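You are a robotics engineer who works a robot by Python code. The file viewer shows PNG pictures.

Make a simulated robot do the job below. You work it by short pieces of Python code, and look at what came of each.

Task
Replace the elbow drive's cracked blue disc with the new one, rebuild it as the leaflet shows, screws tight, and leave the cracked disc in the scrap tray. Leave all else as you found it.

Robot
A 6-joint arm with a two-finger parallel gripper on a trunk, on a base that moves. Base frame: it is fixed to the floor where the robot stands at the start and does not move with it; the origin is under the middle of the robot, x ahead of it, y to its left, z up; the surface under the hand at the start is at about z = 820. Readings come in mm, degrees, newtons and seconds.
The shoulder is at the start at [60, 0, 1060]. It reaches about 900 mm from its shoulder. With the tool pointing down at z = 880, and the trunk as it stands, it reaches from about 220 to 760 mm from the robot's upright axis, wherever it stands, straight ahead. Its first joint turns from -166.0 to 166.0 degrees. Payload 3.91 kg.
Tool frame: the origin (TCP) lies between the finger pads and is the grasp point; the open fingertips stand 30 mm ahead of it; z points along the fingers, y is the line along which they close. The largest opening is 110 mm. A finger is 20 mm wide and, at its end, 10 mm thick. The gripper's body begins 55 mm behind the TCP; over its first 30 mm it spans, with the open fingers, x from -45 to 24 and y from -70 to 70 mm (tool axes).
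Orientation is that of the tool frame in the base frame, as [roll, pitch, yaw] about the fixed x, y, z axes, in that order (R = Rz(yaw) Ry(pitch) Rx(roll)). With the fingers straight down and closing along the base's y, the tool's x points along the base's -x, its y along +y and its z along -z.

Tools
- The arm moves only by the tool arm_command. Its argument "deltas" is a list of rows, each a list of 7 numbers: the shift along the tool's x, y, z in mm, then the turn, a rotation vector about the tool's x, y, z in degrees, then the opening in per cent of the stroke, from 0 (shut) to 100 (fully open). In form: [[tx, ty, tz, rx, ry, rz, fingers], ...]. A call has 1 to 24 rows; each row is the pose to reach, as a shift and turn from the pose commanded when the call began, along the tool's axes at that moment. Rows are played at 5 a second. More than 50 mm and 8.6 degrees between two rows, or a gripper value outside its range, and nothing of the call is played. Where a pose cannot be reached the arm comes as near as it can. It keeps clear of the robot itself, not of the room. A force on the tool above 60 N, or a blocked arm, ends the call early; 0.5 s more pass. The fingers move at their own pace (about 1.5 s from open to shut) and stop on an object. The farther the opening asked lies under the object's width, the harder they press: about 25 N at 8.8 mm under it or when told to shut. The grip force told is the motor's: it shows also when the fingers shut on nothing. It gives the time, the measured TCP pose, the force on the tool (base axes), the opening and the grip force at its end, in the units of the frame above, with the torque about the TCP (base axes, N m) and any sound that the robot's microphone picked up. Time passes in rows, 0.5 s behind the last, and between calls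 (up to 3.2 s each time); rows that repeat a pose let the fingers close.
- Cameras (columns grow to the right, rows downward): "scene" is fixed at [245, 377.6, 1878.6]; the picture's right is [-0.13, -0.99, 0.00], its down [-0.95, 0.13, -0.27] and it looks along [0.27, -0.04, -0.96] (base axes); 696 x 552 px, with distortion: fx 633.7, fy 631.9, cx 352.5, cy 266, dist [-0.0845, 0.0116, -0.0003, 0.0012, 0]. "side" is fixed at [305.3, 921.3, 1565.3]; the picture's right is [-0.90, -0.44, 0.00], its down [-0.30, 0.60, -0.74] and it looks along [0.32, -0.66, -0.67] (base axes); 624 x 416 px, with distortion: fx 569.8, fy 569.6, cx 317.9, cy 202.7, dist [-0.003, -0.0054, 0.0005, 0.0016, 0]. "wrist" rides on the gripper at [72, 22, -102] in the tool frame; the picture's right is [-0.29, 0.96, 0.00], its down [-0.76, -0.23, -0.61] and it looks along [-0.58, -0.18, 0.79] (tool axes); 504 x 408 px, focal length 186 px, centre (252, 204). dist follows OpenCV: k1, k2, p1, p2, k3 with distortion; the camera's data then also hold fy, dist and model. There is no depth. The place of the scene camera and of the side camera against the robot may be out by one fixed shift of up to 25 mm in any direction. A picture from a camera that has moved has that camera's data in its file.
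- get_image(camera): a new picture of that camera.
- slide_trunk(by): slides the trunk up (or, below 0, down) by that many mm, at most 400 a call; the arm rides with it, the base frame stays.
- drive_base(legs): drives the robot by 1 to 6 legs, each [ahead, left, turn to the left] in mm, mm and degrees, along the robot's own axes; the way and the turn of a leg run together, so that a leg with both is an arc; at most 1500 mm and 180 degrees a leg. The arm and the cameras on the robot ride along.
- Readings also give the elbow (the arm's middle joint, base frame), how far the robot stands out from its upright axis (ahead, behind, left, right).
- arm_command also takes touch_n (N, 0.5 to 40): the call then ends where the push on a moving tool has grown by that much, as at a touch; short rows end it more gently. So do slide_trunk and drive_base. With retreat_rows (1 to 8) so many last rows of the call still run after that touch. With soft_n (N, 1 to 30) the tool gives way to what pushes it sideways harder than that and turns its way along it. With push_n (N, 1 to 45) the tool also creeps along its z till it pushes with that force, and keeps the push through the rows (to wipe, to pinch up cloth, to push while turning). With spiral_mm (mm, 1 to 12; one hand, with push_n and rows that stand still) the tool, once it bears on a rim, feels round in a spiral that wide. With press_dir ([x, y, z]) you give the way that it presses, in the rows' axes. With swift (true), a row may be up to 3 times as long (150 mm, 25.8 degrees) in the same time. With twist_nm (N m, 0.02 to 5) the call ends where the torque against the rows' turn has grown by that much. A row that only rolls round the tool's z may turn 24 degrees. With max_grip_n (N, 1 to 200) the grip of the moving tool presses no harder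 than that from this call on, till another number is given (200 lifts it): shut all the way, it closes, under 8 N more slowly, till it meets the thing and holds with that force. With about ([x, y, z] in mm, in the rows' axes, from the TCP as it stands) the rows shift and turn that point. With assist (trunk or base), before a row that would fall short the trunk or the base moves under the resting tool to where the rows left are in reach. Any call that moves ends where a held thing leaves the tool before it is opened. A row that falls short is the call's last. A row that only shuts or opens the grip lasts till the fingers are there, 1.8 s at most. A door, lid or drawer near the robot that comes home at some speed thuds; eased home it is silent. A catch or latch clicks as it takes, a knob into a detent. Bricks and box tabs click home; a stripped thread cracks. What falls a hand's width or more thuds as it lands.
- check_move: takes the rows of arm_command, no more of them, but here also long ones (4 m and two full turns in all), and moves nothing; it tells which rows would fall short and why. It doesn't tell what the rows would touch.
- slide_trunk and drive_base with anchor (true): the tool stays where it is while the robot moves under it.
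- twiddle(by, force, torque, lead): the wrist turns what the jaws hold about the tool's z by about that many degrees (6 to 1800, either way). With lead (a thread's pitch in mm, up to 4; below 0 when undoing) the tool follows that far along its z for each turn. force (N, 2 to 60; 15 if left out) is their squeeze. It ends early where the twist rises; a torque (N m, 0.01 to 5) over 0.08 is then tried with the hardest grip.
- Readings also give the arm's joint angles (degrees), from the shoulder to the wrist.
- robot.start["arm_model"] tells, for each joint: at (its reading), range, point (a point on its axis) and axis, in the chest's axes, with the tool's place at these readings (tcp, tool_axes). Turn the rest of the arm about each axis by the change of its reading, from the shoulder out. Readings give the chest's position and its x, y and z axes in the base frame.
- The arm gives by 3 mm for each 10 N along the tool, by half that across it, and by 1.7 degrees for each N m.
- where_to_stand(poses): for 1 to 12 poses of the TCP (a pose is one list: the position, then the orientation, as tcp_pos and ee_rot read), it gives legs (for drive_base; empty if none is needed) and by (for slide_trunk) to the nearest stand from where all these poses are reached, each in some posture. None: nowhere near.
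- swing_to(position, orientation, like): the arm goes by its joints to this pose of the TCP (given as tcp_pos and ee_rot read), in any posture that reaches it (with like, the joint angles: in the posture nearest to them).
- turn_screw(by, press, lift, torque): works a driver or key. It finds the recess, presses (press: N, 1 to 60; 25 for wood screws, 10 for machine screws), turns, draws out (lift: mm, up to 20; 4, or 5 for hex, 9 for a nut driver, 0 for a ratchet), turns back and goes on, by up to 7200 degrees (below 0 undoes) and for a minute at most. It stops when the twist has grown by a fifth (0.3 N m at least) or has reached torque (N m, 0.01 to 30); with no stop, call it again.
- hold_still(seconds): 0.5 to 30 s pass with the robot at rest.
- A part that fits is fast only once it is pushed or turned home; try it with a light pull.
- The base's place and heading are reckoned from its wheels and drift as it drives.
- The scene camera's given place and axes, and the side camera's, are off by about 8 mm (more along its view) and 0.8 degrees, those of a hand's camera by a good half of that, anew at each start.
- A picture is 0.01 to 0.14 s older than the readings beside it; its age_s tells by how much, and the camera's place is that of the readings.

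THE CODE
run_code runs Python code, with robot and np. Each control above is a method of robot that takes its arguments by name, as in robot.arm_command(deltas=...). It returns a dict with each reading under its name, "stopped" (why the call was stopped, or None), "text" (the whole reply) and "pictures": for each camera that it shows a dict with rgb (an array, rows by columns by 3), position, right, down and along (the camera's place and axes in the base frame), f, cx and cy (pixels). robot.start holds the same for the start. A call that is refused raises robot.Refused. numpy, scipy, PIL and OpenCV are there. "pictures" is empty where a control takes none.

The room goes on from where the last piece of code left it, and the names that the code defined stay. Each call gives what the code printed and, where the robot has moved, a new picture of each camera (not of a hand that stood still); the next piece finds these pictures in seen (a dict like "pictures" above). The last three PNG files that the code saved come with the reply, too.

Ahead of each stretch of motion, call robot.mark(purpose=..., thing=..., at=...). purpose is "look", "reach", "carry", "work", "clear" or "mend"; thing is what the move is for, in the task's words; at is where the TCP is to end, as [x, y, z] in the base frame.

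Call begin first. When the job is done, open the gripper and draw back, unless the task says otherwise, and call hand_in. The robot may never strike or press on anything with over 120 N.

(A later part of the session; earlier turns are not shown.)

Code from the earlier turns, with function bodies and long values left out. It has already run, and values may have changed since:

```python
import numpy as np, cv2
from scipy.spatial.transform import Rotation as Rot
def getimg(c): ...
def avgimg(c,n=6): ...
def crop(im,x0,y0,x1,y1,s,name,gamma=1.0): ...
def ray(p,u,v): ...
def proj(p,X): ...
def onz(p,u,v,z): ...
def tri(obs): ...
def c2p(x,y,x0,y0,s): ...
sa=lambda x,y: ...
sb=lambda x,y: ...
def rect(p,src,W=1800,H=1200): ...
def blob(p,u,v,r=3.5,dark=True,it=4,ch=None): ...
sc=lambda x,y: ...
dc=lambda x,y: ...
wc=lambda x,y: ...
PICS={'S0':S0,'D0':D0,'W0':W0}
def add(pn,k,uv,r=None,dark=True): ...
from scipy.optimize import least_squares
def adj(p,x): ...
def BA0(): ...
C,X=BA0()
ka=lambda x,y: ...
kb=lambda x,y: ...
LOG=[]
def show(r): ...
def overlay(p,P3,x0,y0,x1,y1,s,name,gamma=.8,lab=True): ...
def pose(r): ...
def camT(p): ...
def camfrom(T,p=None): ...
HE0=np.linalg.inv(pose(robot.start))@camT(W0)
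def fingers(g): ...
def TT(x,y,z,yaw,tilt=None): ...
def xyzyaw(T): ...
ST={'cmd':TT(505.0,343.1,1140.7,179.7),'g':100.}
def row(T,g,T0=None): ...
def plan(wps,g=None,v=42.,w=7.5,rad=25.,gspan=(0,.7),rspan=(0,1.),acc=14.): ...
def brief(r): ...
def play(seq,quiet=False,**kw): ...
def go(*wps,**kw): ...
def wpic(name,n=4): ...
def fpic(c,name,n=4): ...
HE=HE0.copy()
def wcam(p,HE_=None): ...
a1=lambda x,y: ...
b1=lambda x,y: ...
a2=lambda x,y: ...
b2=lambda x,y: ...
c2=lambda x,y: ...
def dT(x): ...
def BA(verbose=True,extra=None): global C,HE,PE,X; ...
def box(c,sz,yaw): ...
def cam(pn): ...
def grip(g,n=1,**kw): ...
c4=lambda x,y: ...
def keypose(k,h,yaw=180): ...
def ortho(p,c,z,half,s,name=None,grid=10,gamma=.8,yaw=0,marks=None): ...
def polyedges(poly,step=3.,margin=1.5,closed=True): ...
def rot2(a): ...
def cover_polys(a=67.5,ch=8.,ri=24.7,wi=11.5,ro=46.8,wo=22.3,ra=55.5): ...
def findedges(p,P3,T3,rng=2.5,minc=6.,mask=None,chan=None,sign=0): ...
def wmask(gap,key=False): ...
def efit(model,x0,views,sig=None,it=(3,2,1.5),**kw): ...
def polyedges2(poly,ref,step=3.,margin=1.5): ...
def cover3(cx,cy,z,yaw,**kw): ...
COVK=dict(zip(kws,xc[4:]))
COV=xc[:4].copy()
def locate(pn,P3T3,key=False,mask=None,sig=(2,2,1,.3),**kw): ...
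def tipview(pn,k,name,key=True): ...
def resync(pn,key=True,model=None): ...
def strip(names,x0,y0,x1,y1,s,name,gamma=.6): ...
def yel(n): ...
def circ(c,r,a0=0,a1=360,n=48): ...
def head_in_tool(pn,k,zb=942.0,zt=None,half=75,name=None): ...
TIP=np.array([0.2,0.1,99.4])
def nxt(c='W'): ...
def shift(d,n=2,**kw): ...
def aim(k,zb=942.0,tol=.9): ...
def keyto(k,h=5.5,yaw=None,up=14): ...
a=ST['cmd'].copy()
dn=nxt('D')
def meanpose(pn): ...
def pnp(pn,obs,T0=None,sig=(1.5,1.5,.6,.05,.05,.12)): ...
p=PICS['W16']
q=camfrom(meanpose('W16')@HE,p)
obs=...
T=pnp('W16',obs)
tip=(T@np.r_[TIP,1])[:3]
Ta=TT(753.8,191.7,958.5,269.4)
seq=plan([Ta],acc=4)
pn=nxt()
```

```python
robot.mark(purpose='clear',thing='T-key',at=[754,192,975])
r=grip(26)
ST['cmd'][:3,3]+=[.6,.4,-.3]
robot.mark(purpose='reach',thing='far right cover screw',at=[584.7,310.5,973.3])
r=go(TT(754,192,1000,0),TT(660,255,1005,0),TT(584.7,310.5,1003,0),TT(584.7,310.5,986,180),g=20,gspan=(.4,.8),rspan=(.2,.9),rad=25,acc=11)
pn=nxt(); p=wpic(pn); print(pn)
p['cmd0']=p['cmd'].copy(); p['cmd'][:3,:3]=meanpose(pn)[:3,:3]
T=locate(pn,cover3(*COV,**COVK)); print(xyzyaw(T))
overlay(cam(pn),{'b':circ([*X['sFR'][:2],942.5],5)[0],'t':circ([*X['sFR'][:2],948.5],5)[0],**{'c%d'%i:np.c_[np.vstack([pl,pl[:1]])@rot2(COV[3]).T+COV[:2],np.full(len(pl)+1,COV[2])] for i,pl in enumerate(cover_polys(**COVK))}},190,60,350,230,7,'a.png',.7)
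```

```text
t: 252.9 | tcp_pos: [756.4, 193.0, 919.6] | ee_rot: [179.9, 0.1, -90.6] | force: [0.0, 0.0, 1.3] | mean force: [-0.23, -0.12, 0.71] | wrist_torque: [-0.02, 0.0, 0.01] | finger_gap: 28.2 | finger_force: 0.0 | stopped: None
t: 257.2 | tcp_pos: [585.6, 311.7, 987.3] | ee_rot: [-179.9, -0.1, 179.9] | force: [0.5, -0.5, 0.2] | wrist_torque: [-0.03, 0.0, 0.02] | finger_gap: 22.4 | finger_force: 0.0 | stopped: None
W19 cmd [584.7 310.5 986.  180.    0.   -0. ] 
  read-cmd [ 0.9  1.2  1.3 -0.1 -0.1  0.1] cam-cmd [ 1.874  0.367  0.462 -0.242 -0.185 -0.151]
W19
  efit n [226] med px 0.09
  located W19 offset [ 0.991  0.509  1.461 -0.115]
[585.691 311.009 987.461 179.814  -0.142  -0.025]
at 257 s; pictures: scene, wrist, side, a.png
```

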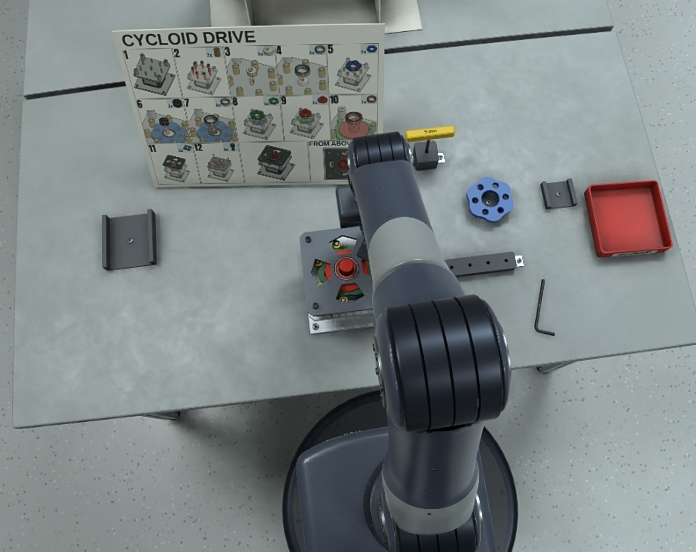

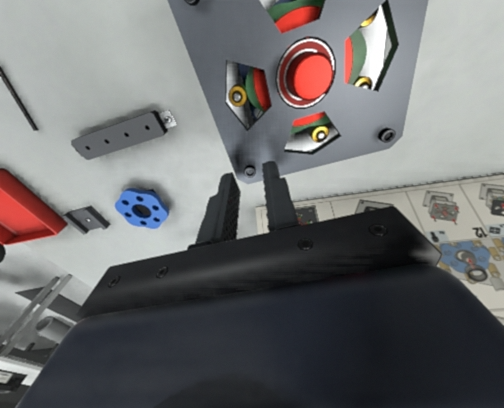

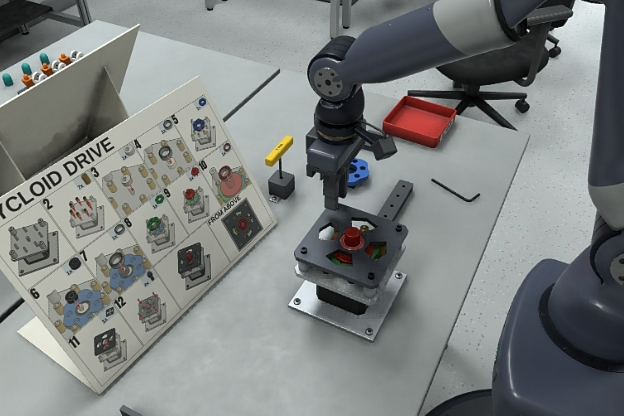

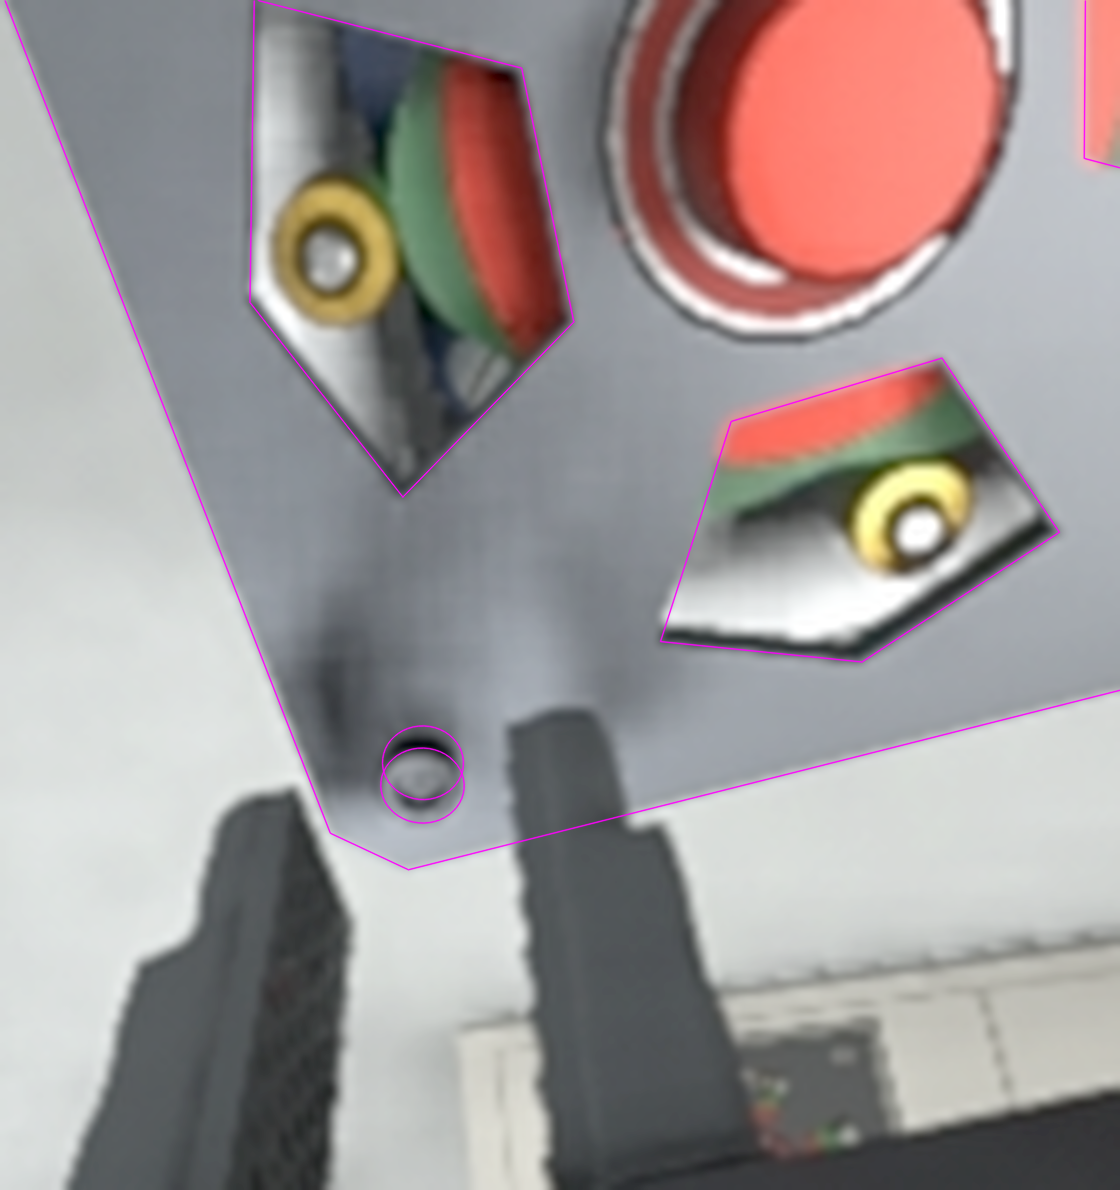

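```python
SCR={}
for k,sx,sy in [('sFR',1,-1),('sFL',1,1),('sNL',-1,1),('sNR',-1,-1)]:
    SCR[k]=COV[:2]+rot2(COV[3])@np.array([sx,sy])*53.74; print(k,SCR[k],X[k][:2]-SCR[k])
overlay(cam(pn),{'b':circ([*SCR['sFR'],942.4],4.25)[0],'t':circ([*SCR['sFR'],947.4],4.25)[0]},235,155,267,187,24,'a.png',.7)
ST['cmd']=T
Tg=TT(*SCR['sFR'],973.2,180)
r=play(plan([Tg],acc=4,g=16)+[(Tg,0.)]*2,max_grip_n=15)
pn=nxt(); p=wpic(pn); p['cmd'][:3,:3]=meanpose(pn)[:3,:3]
T=locate(pn,cover3(*COV,**COVK)); print(xyzyaw(T))
```

```text
sFR [585.079 310.079] [-0.421  0.405]
sFL [586.969 417.543] [-0.045  0.182]
sNL [479.505 419.433] [-0.376 -0.182]
sNR [477.615 311.969] [-0.035  0.129]
t: 259.0 | tcp_pos: [585.7, 311.0, 973.6] | ee_rot: [179.9, 0.1, -179.7] | force: [0.9, -0.8, 2.1] | mean force: [1.07, -1.39, 1.7] | wrist_torque: [-0.03, 0.0, -0.02] | finger_gap: 8.7 | finger_force: 17.2 | stopped: None
W20 cmd [585.079 310.079 973.2   180.      0.     -0.   ] 
  read-cmd [ 0.621  0.921  0.4    0.3    0.101 -0.099] cam-cmd [ 0.682  0.547 -0.399  0.172  0.174 -0.053]
  efit n [217] med px 0.1
  located W20 offset [ 0.198 -0.498 -0.488 -0.17 ]
[585.277 309.581 972.712 180.165   0.137  -0.076]
at 259 s; pictures: scene, wrist, side, a.png
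```

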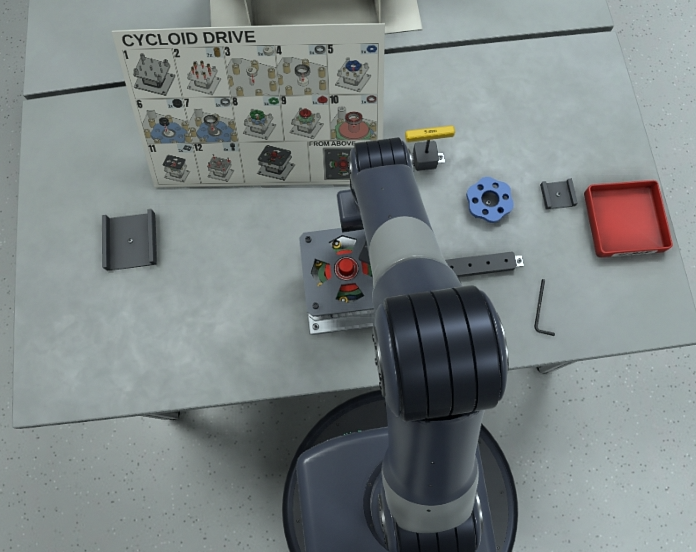

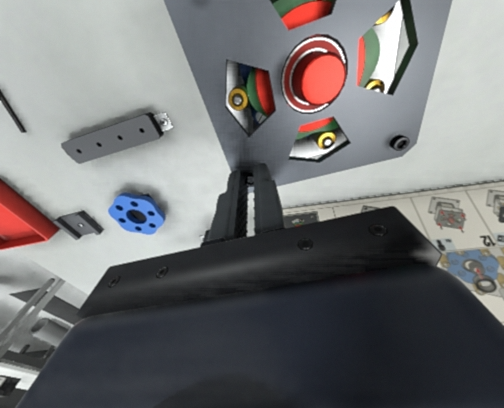

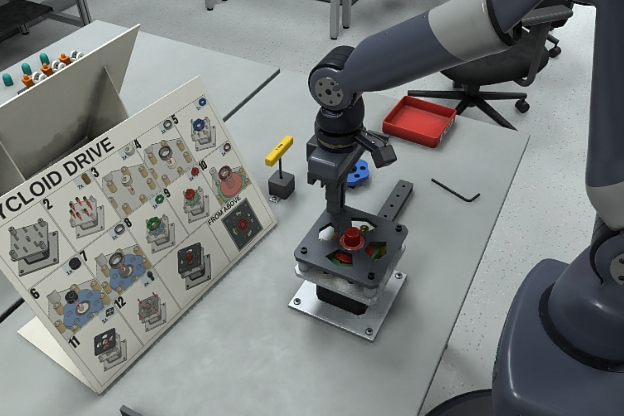

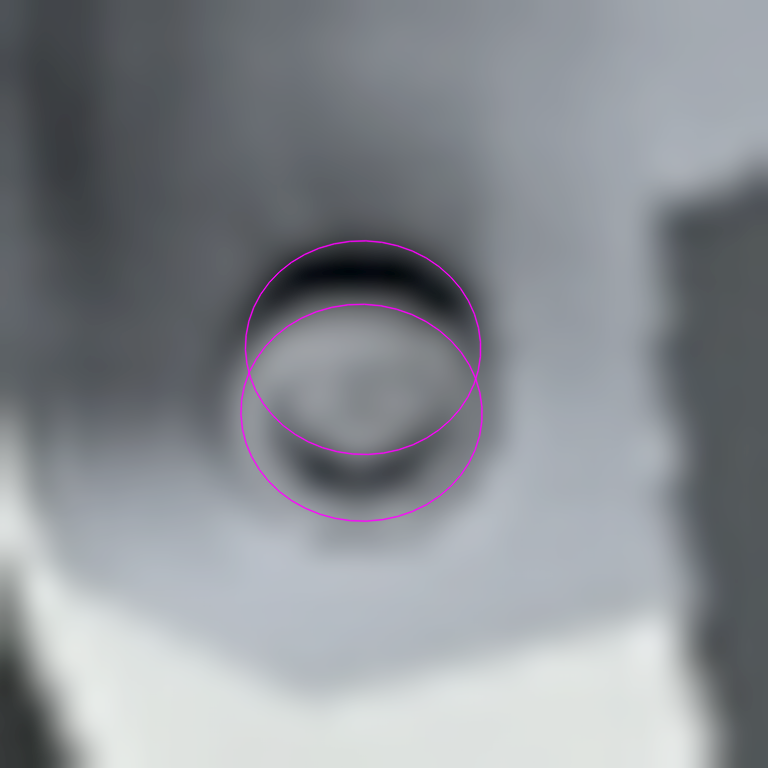

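```python
robot.mark(purpose='work',thing='unscrew the far right cover screw',at=[*SCR['sFR'],982])
r=robot.twiddle(by=-1800,force=15,lead=-1.0); show(r)
```

```text
t: 324.4
tcp_pos: [586.6, 310.7, 975.3]
ee_rot: [179.6, -0.2, -28.9]
force: [-0.5, 0.0, 0.2]
mean force: [-0.1, 0.62, -0.15]
wrist_torque: [-0.03, 0.01, -0.02]
finger_gap: 15.9
finger_force: 0.0
joint angles: [-0.9, 29.5, 0.0, 94.0, -0.6, 56.5, -150.2]
elbow: [322.6, 310.8, 1391.1]
trunk travel left (down, up): [-500.0, 90.0]
robot x, y, heading: [110.8, 308.9, -0.3]
stands out: [554.0, 296.0, 296.0, 296.0]
chest position: [110.1, 308.3, 1060.0]
chest axes: [[1.0, -0.0062, -0.0007], [0.0062, 1.0, -0.0005], [0.0007, 0.0005, 1.0]]
fingers rolled: -1050.0
strokes: 7
at 324 s; pictures: scene, wrist, side
```

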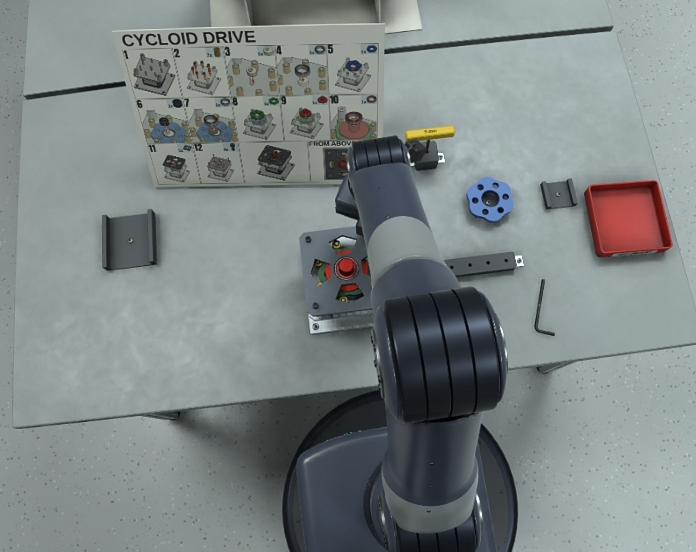

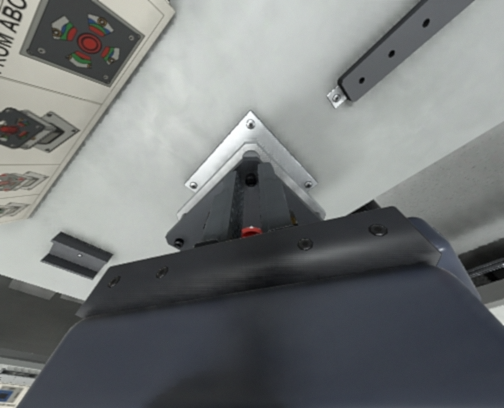

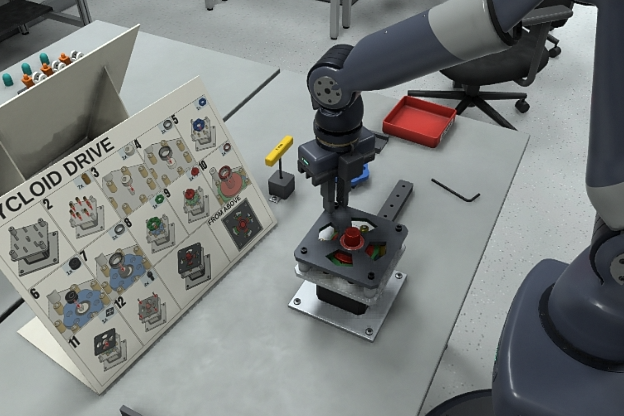

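```python
ST['cmd']=pose(r); ST['g']=15.9/1.1
pn=nxt(); p=wpic(pn); dn=nxt('D'); fpic('side',dn)
p['cmd']=meanpose(pn); T=locate(pn,cover3(*COV,**COVK)); print(xyzyaw(T))
d={'b':circ([*SCR['sFR'],942],5)[0],'t':circ([*SCR['sFR'],948+3.4],5)[0]}
overlay(cam(pn),d,230,160,272,200,20,'a.png',.45)
overlay(cam(dn),d,315,185,357,225,20,'b.png',.45)
```

```text
W21 cmd [586.6   310.7   975.3   331.1    -0.447   0.018] 
  read-cmd [0. 0. 0. 0. 0. 0.] cam-cmd [-0.494 -1.037  1.232 -0.142 -0.015  0.053]
  efit n [53] med px 0.08
  located W21 offset [-3.219  1.648 -0.454 -0.269]
[583.134 311.829 975.462 330.86   -0.454   0.046]
at 324 s; pictures: a.png, b.png
```

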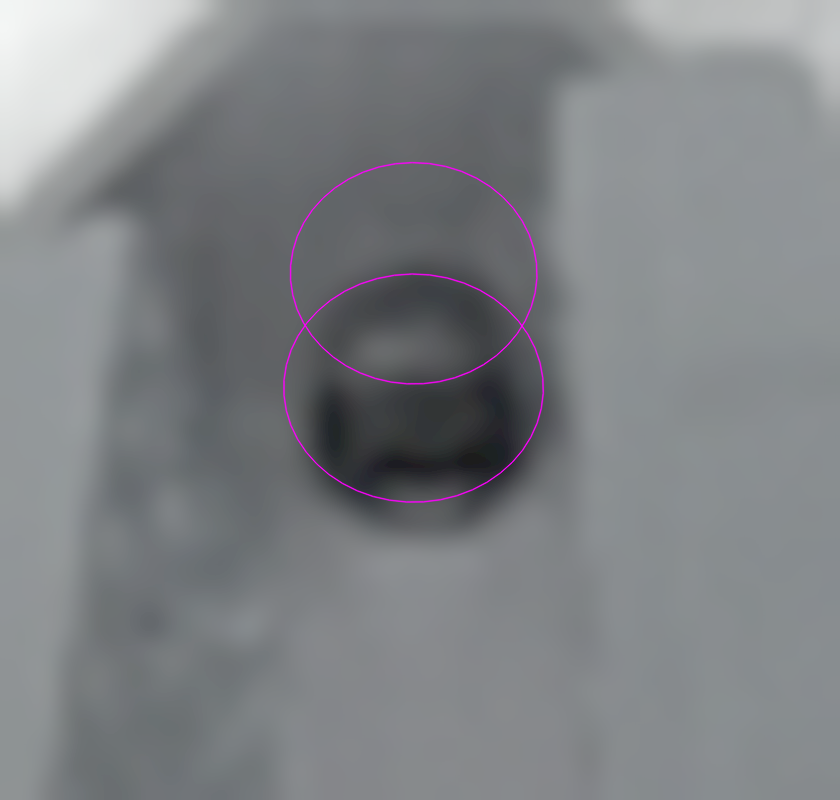

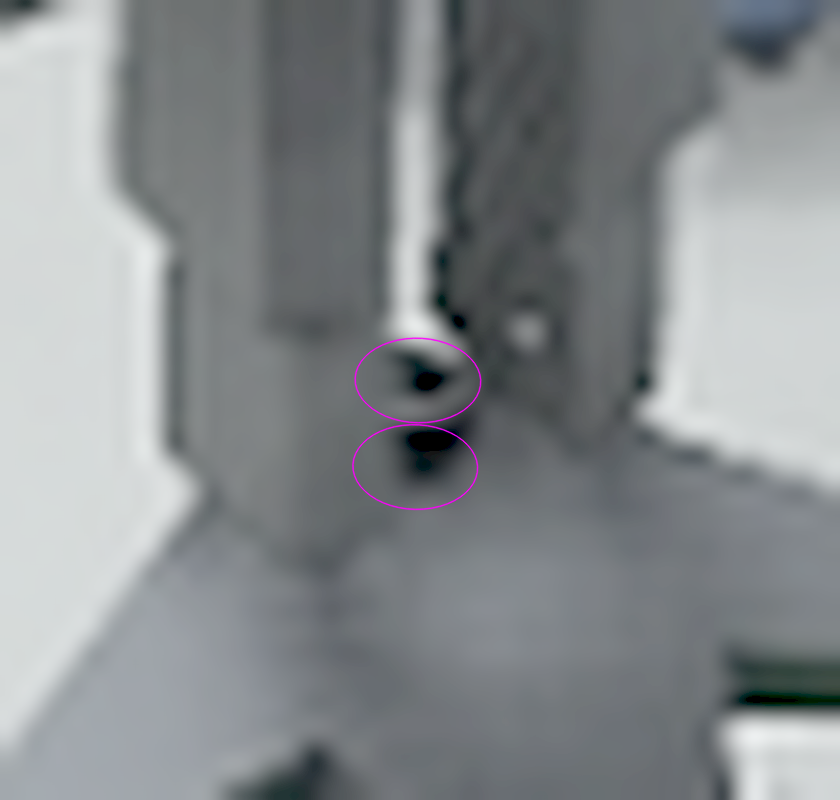

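```python
r=robot.twiddle(by=-1800,force=15,lead=-1.0); brief(r); print(r['joint angles'])
```

```text
t: 373.0 | tcp_pos: [585.9, 310.6, 983.5] | ee_rot: [179.7, -0.2, -28.7] | force: [0.2, -0.1, -0.9] | wrist_torque: [-0.05, 0.0, -0.02] | finger_gap: 8.5 | finger_force: 17.3 | fingers rolled: -720.0 | strokes: 5 | stopped: it has come off its thread and is still held | stopped: it has come off its thread and is still held
[-0.9, 28.6, 0.0, 93.6, -0.5, 57.8, -150.4]
at 373 s; pictures: scene, wrist, side
```

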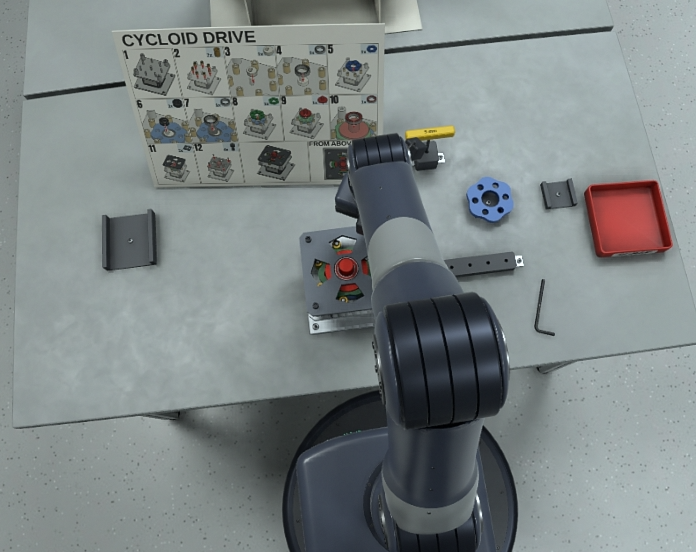

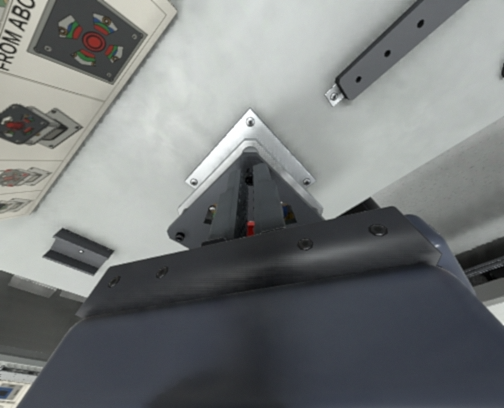

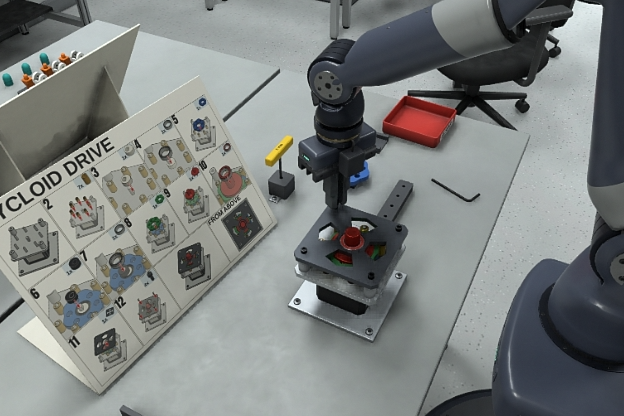

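```python
ST['cmd']=pose(r); ST['g']=0.
pn=nxt(); p=wpic(pn); ST['cmd']=meanpose(pn); ST['cmd'][:2,3]=SCR['sFR']+[.3,0]
robot.mark(purpose='carry',thing='cover screw to the rack',at=[*X['r0'][:2],867])
a=ST['cmd'].copy(); a[2,3]+=32
r=go(a,TT(560,235,1005,0),TT(*X['r0'][:2],935,0),TT(*X['r0'][:2],890,180),rspan=(.08,.95),rad=16,acc=9,w=8.5)
pn=nxt(); p=wpic(pn); dn=nxt('D'); fpic('side',dn); print(pn,dn)
q=camfrom(meanpose(pn)@HE,p); T=meanpose(pn)
d={k:circ(X[k],3.3)[0] for k in('r0','r1','r2','r3')}; d['ax']=[(T@[0,0,z,1])[:3] for z in(25,45)]
overlay(q,d,130,140,290,230,10,'a.png',.5)
overlay(cam(dn),d,360,160,420,230,14,'b.png',.5)
```

```text
W23 cmd [585.9   310.6   983.5   331.3    -0.359  -0.031] 
  read-cmd [0. 0. 0. 0. 0. 0.] cam-cmd [ 0.178  0.238  0.136 -0.216 -0.052  0.164]
t: 378.1 | tcp_pos: [540.3, 183.5, 891.4] | ee_rot: [-179.9, -0.3, -179.7] | force: [-0.5, 0.2, 0.0] | wrist_torque: [0.01, 0.01, 0.0] | finger_gap: 8.5 | finger_force: 18.0 | stopped: None
t: 378.8 | tcp_pos: [540.7, 184.1, 889.7] | ee_rot: [-180.0, -0.3, -179.6] | force: [0.4, 0.8, -0.6] | wrist_torque: [-0.02, 0.02, 0.02] | finger_gap: 8.5 | finger_force: 17.9 | stopped: None
W24 cmd [539.713 183.269 890.    180.      0.     -0.   ] 
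  read-cmd [ 0.987  0.831 -0.3    0.4   -0.002  0.3  ] cam-cmd [-0.733 -1.039  0.196  0.298 -0.081  0.187]
W24 D25
at 379 s; pictures: scene, wrist, side, a.png, b.png
```

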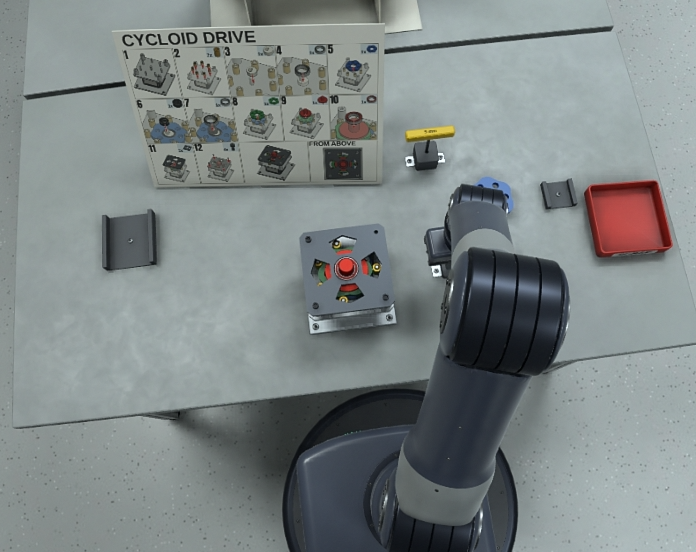

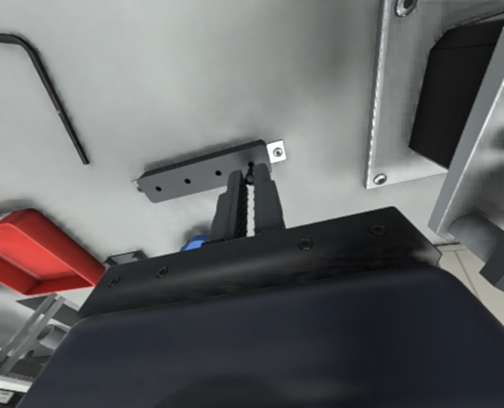

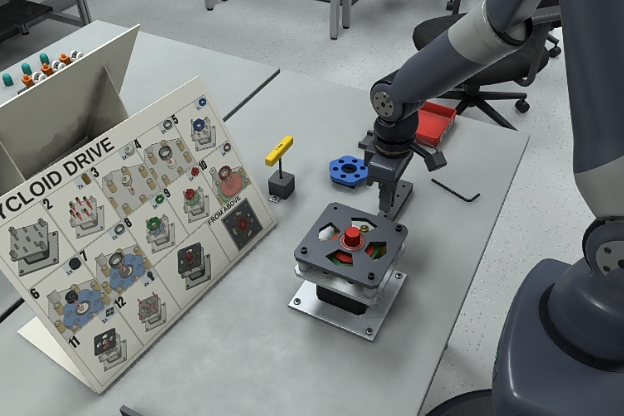

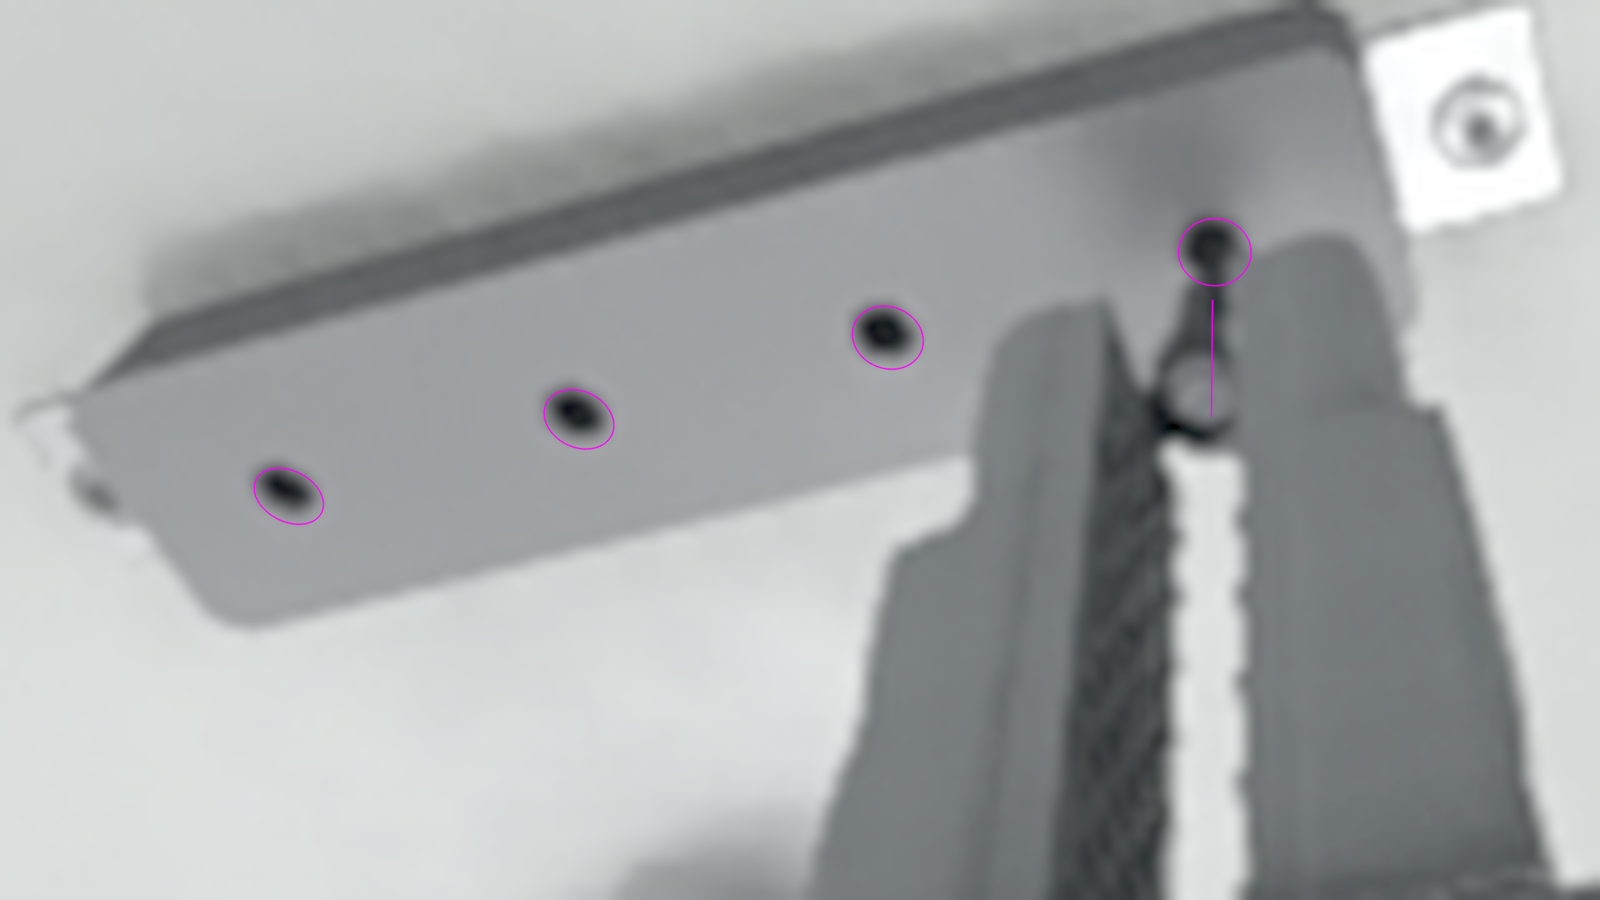

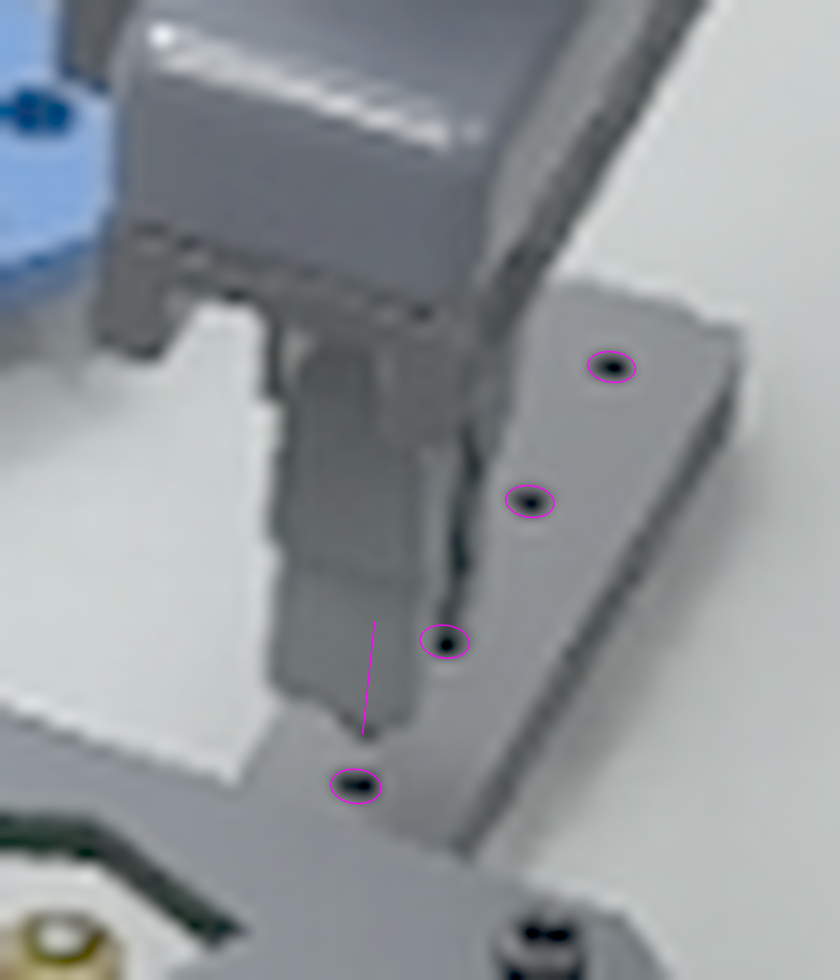

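```python
p=PICS['W24']; q=camfrom(meanpose('W24')@HE,p)
obs=[(k,blob(p,*proj(q,X[k])[0],r=4.5)) for k in('r1','r2','r3')]+[('r0',c2p(1211,246,130,140,10)),('rb0',c2p(1479,127,130,140,10))]
T=pnp('W24',obs); print(xyzyaw(T))
def intool(uv,z):
    o,r_=ray(camfrom(HE),*uv); return o+r_*(z-o[2])/r_[2]
print('hole',(np.linalg.inv(T)@np.r_[X['r0'],1])[:3])
hc=camfrom(HE,p)
def screwmodel(x,y,zt=24.7): return {'t':circ([x,y,zt],5)[0],'b':circ([x,y,zt+6],5)[0],'e':circ([x,y,zt+19],3)[0]}
overlay(hc,{},236,155,266,192,24,'a.png',.4)
overlay(hc,screwmodel(0,-.4),236,155,266,192,24,'b.png',.4)
```

```text
pnp W24 [ 0.473  0.106  0.142 -0.008  0.002  0.081] res [ 0.11  0.08 -0.01  0.12 -0.    0.21  0.07  0.11 -0.16 -0.47]
[540.313 183.272 890.09  180.53   -0.05    0.245]
hole [ 0.367  0.049 54.562]
at 379 s; pictures: a.png, b.png
```

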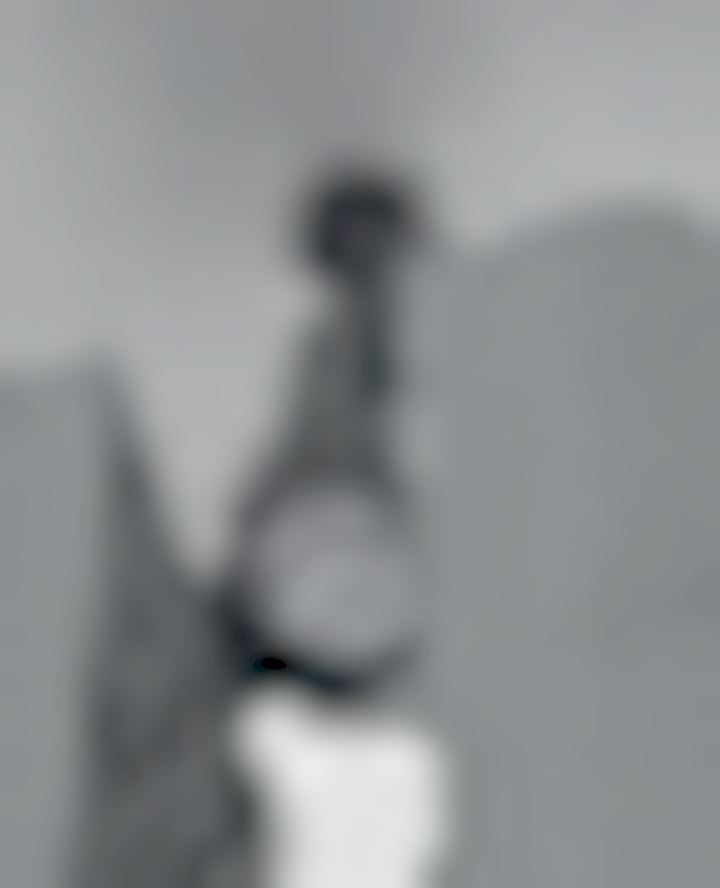

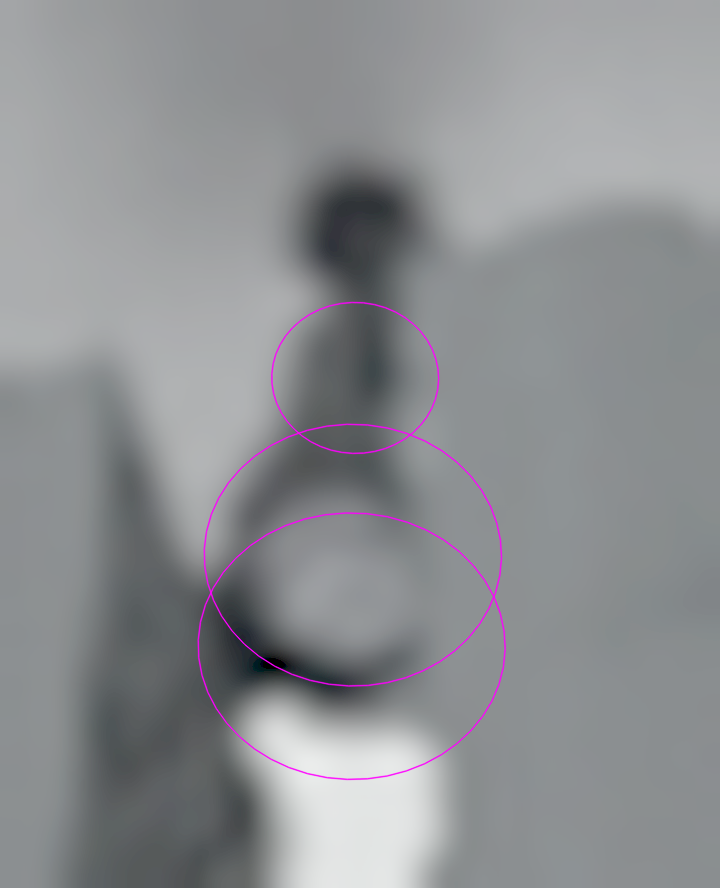

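```python
ST['cmd']=T
def down(T0,zs,g=None): 
    out=[]
    for z in zs:
        T=T0.copy(); T[2,3]=z; out.append((T,ST['g'] if g is None else g))
    return out
Tg=T.copy(); Tg[:3,3]+=[0.1,.3,0]
r=play(down(Tg,[886,883,881,879.5,878,876,873,870.5,868.6]),touch_n=2.5)
pn=nxt(); wpic(pn); overlay(camfrom(HE,PICS[pn]),{},226,150,276,200,16,'a.png',.4)
```

```text
t: 380.4 | tcp_pos: [541.0, 183.9, 879.6] | ee_rot: [-180.0, -0.3, -179.6] | force: [-0.2, 0.1, -0.8] | wrist_torque: [0.02, 0.0, -0.02] | finger_gap: 8.5 | finger_force: 17.2 | stopped in row 5: the force on the tool changed by as much as was asked; the commanded pose now lies on the row's line, as far along as the tool got | stopped: stopped in row 5: the force on the tool changed by as much as was asked; the commanded pose now lies on the row's line, as far along as the tool got
!! stopped, cmd set from reading
W26 cmd [541.    183.9   879.6   180.4    -0.002   0.3  ] 
  read-cmd [0. 0. 0. 0. 0. 0.] cam-cmd [-0.024 -0.223  0.977 -0.135 -0.198 -0.061]
at 380 s; pictures: scene, wrist, side, a.png
```

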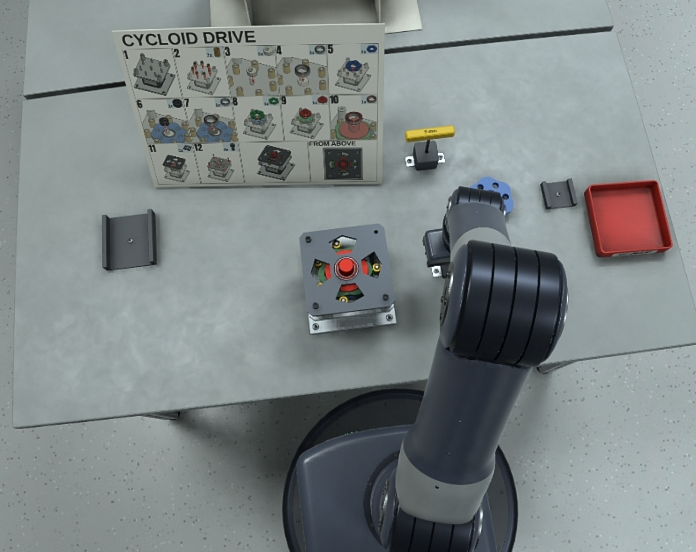

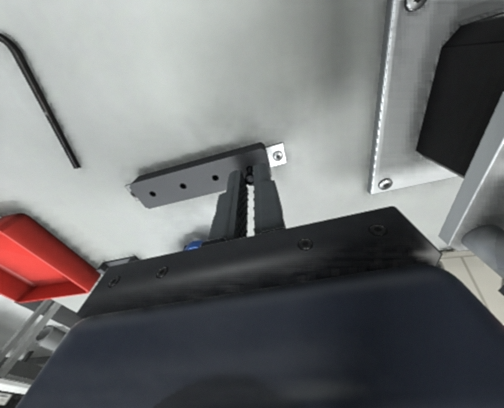

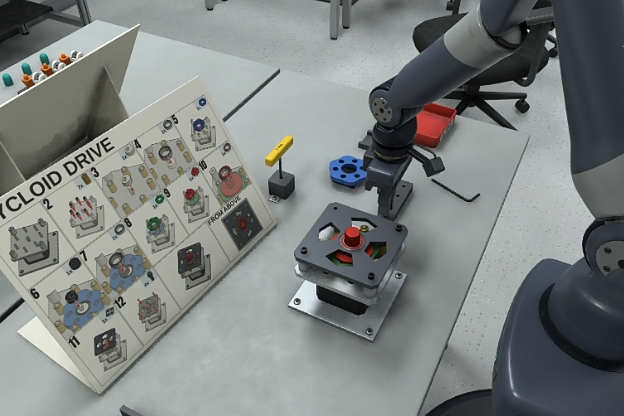

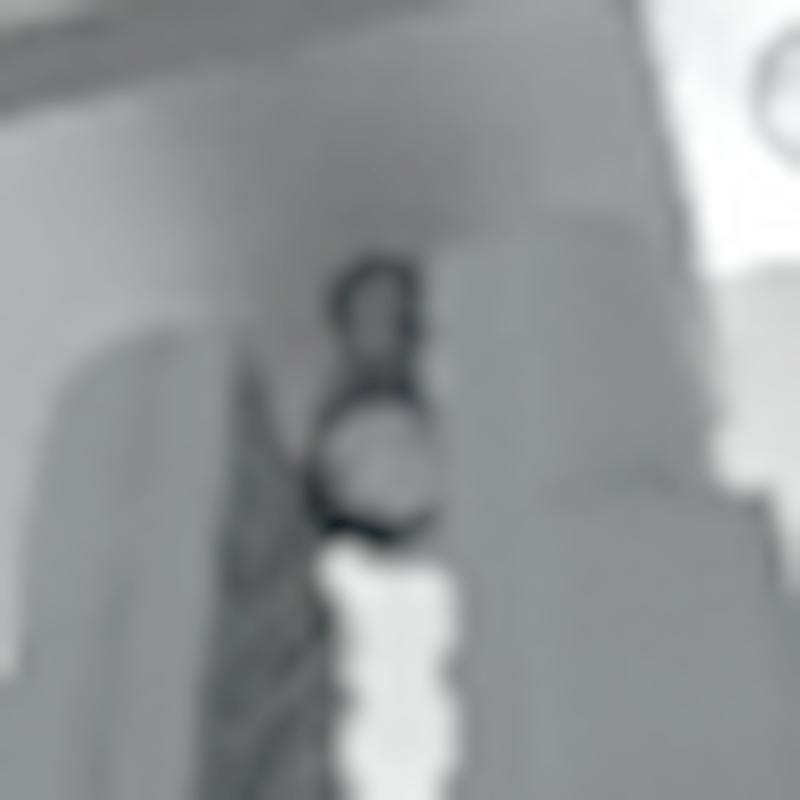

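```python
import re
def play(seq,quiet=False,**kw):
    r=None
    while seq:
        part,seq=seq[:24],seq[24:]
        r=robot.arm_command(deltas=[row(T,g) for T,g in part],**kw)
        if not quiet or r['stopped']: brief(r)
        else: LOG.append({k:v for k,v in r.items() if k!='pictures'})
        ST['last']=r
        if r['stopped']:
            m=re.search(r'row (\d+)',r['stopped'])
            if m and "on the row's line" in r['stopped']:
                i=int(m.group(1))-1; Pp=[ST['cmd']]+[T for T,_ in part]; best=None; x=np.array(r['tcp_pos'])
                for j in range(max(0,i-3),i+1):
                    a,b=Pp[j][:3,3],Pp[j+1][:3,3]; t=np.clip((x-a)@(b-a)/max(1e-9,(b-a)@(b-a)),0,1); c=a+t*(b-a)
                    if best is None or np.linalg.norm(c-x)<=best[0]: best=(np.linalg.norm(c-x),c,j)
                T=Pp[best[2]+1].copy(); T[:3,3]=best[1]; ST['cmd']=T; ST['g']=part[i][1]
            else: ST['cmd']=pose(r); ST['g']=part[-1][1]; print('!! cmd set from reading')
            return r
        ST['cmd']=part[-1][0]; ST['g']=part[-1][1]
    return r
def brief(r):
    LOG.append({k:v for k,v in r.items() if k!='pictures'})
    skip=('joint','elbow','trunk','robot x','stands','chest')
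    print(' | '.join(l[:170] for l in r['text'].split('\n') if not l.startswith(skip)))
ST['cmd']=Tg.copy(); ST['cmd'][2,3]=879.8
r=play(down(Tg,[878.5,877,875,872.5,870.5,869,868.3]),touch_n=4)
pn=nxt(); wpic(pn); overlay(camfrom(HE,PICS[pn]),{},226,150,276,200,16,'a.png',.4)
```

```text
t: 381.4 | tcp_pos: [541.5, 184.2, 879.9] | ee_rot: [-180.0, -0.2, -179.6] | force: [0.3, 0.0, 0.8] | wrist_torque: [-0.03, -0.04, 0.0] | finger_gap: 8.5 | finger_force: 17.6 | stopped in row 3: the force on the tool changed by as much as was asked; the commanded pose now lies on the row's line, as far along as the tool got
W27 cmd [540.413 183.572 879.8   180.53   -0.05    0.245] 
  read-cmd [ 1.087  0.628  0.1   -0.13   0.049 -0.045] cam-cmd [ 1.083  0.415  1.059 -0.265 -0.145 -0.074]
at 381 s; pictures: scene, wrist, side, a.png
```

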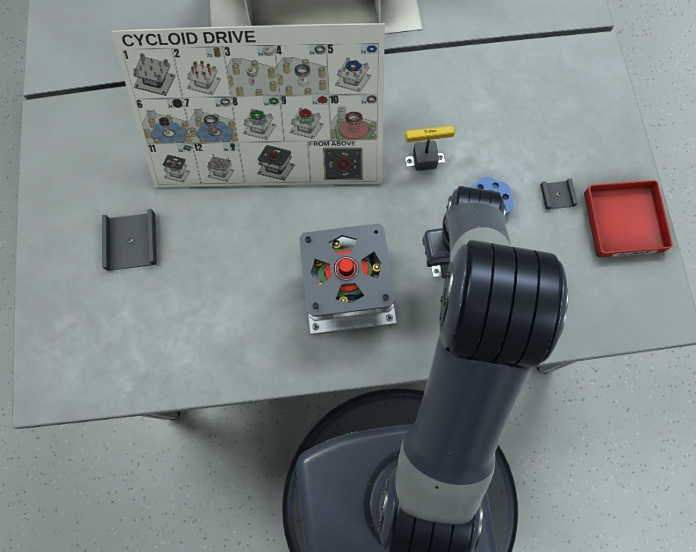

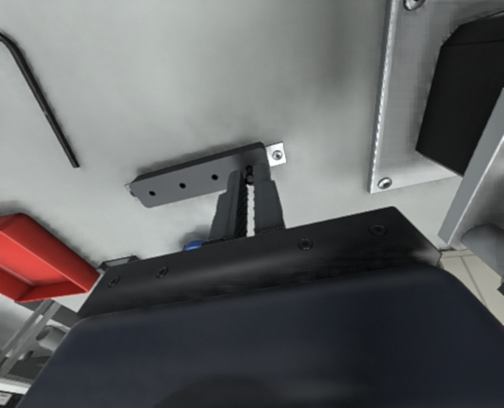

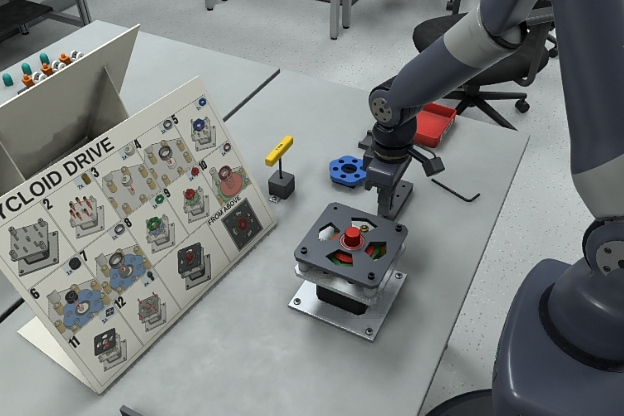

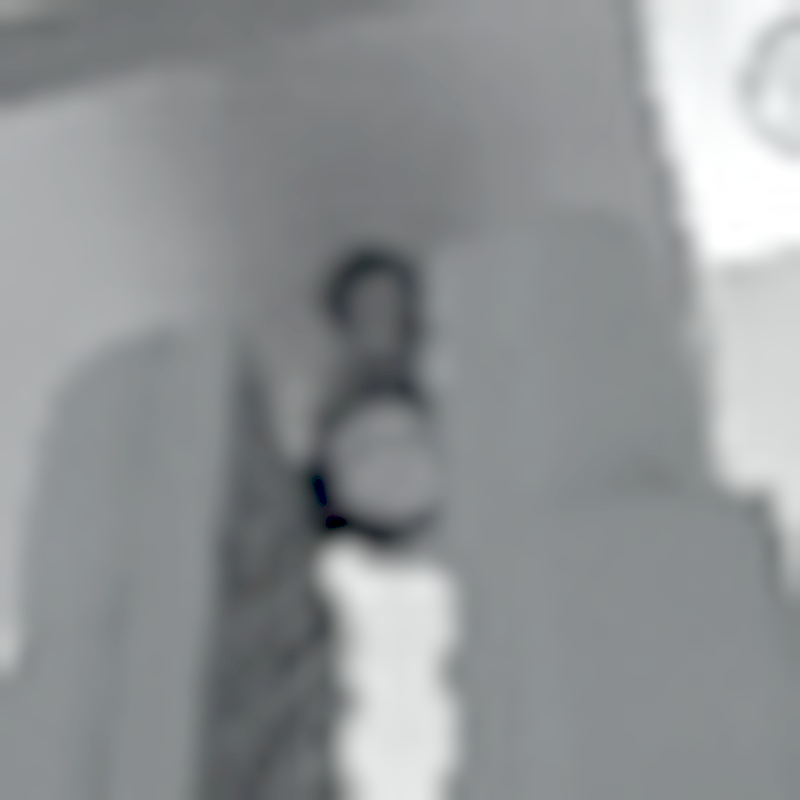

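```python
def rackpose(pn,ks=('r1','r2','r3'),rr=4.5):
    p=PICS[pn]; q=camfrom(meanpose(pn)@HE,p)
    obs=[(k,blob(p,*proj(q,X[k])[0],r=rr,it=8)) for k in ks]
    return pnp(pn,obs)
for pn in('W24','W26','W27'):
    T=rackpose(pn); print(xyzyaw(T),'hole',(np.linalg.inv(T)@np.r_[X['r0'],1])[:3])
def screwmodel(x,y,zt=27.3): return {'t':circ([x,y,zt],4.25)[0],'e':circ([x,y,zt+17],2.5)[0]}
h=(np.linalg.inv(T)@np.r_[X['r0'],1])[:3]
overlay(camfrom(HE,PICS['W27']),{**screwmodel(0,-.3),'h':circ(h,2.75)[0]},238,160,262,188,32,'a.png',.4)
overlay(camfrom(HE,PICS['W27']),{},238,160,262,188,32,'b.png',.4)
```

```text
pnp W24 [ 0.676  0.06   0.136 -0.003 -0.001  0.013] res [ 0.08 -0.08 -0.04  0.   -0.03  0.13]
[540.516 183.225 890.084 180.462  -0.045   0.243] hole [ 0.571  0.091 54.556]
pnp W26 [ 0.466  0.504  0.006 -0.001 -0.     0.02 ] res [ 0.01 -0.12 -0.03  0.01  0.05  0.13]
[541.454 184.293 880.095 180.452  -0.103   0.269] hole [ 1.54  -0.932 44.573]
pnp W27 [ 0.447  0.529  0.015 -0.001 -0.     0.017] res [ 0.03 -0.09 -0.03 -0.03  0.04  0.13]
[541.945 184.623 880.395 180.449  -0.099   0.185] hole [ 2.098 -1.259 44.874]
at 381 s; pictures: a.png, b.png
```

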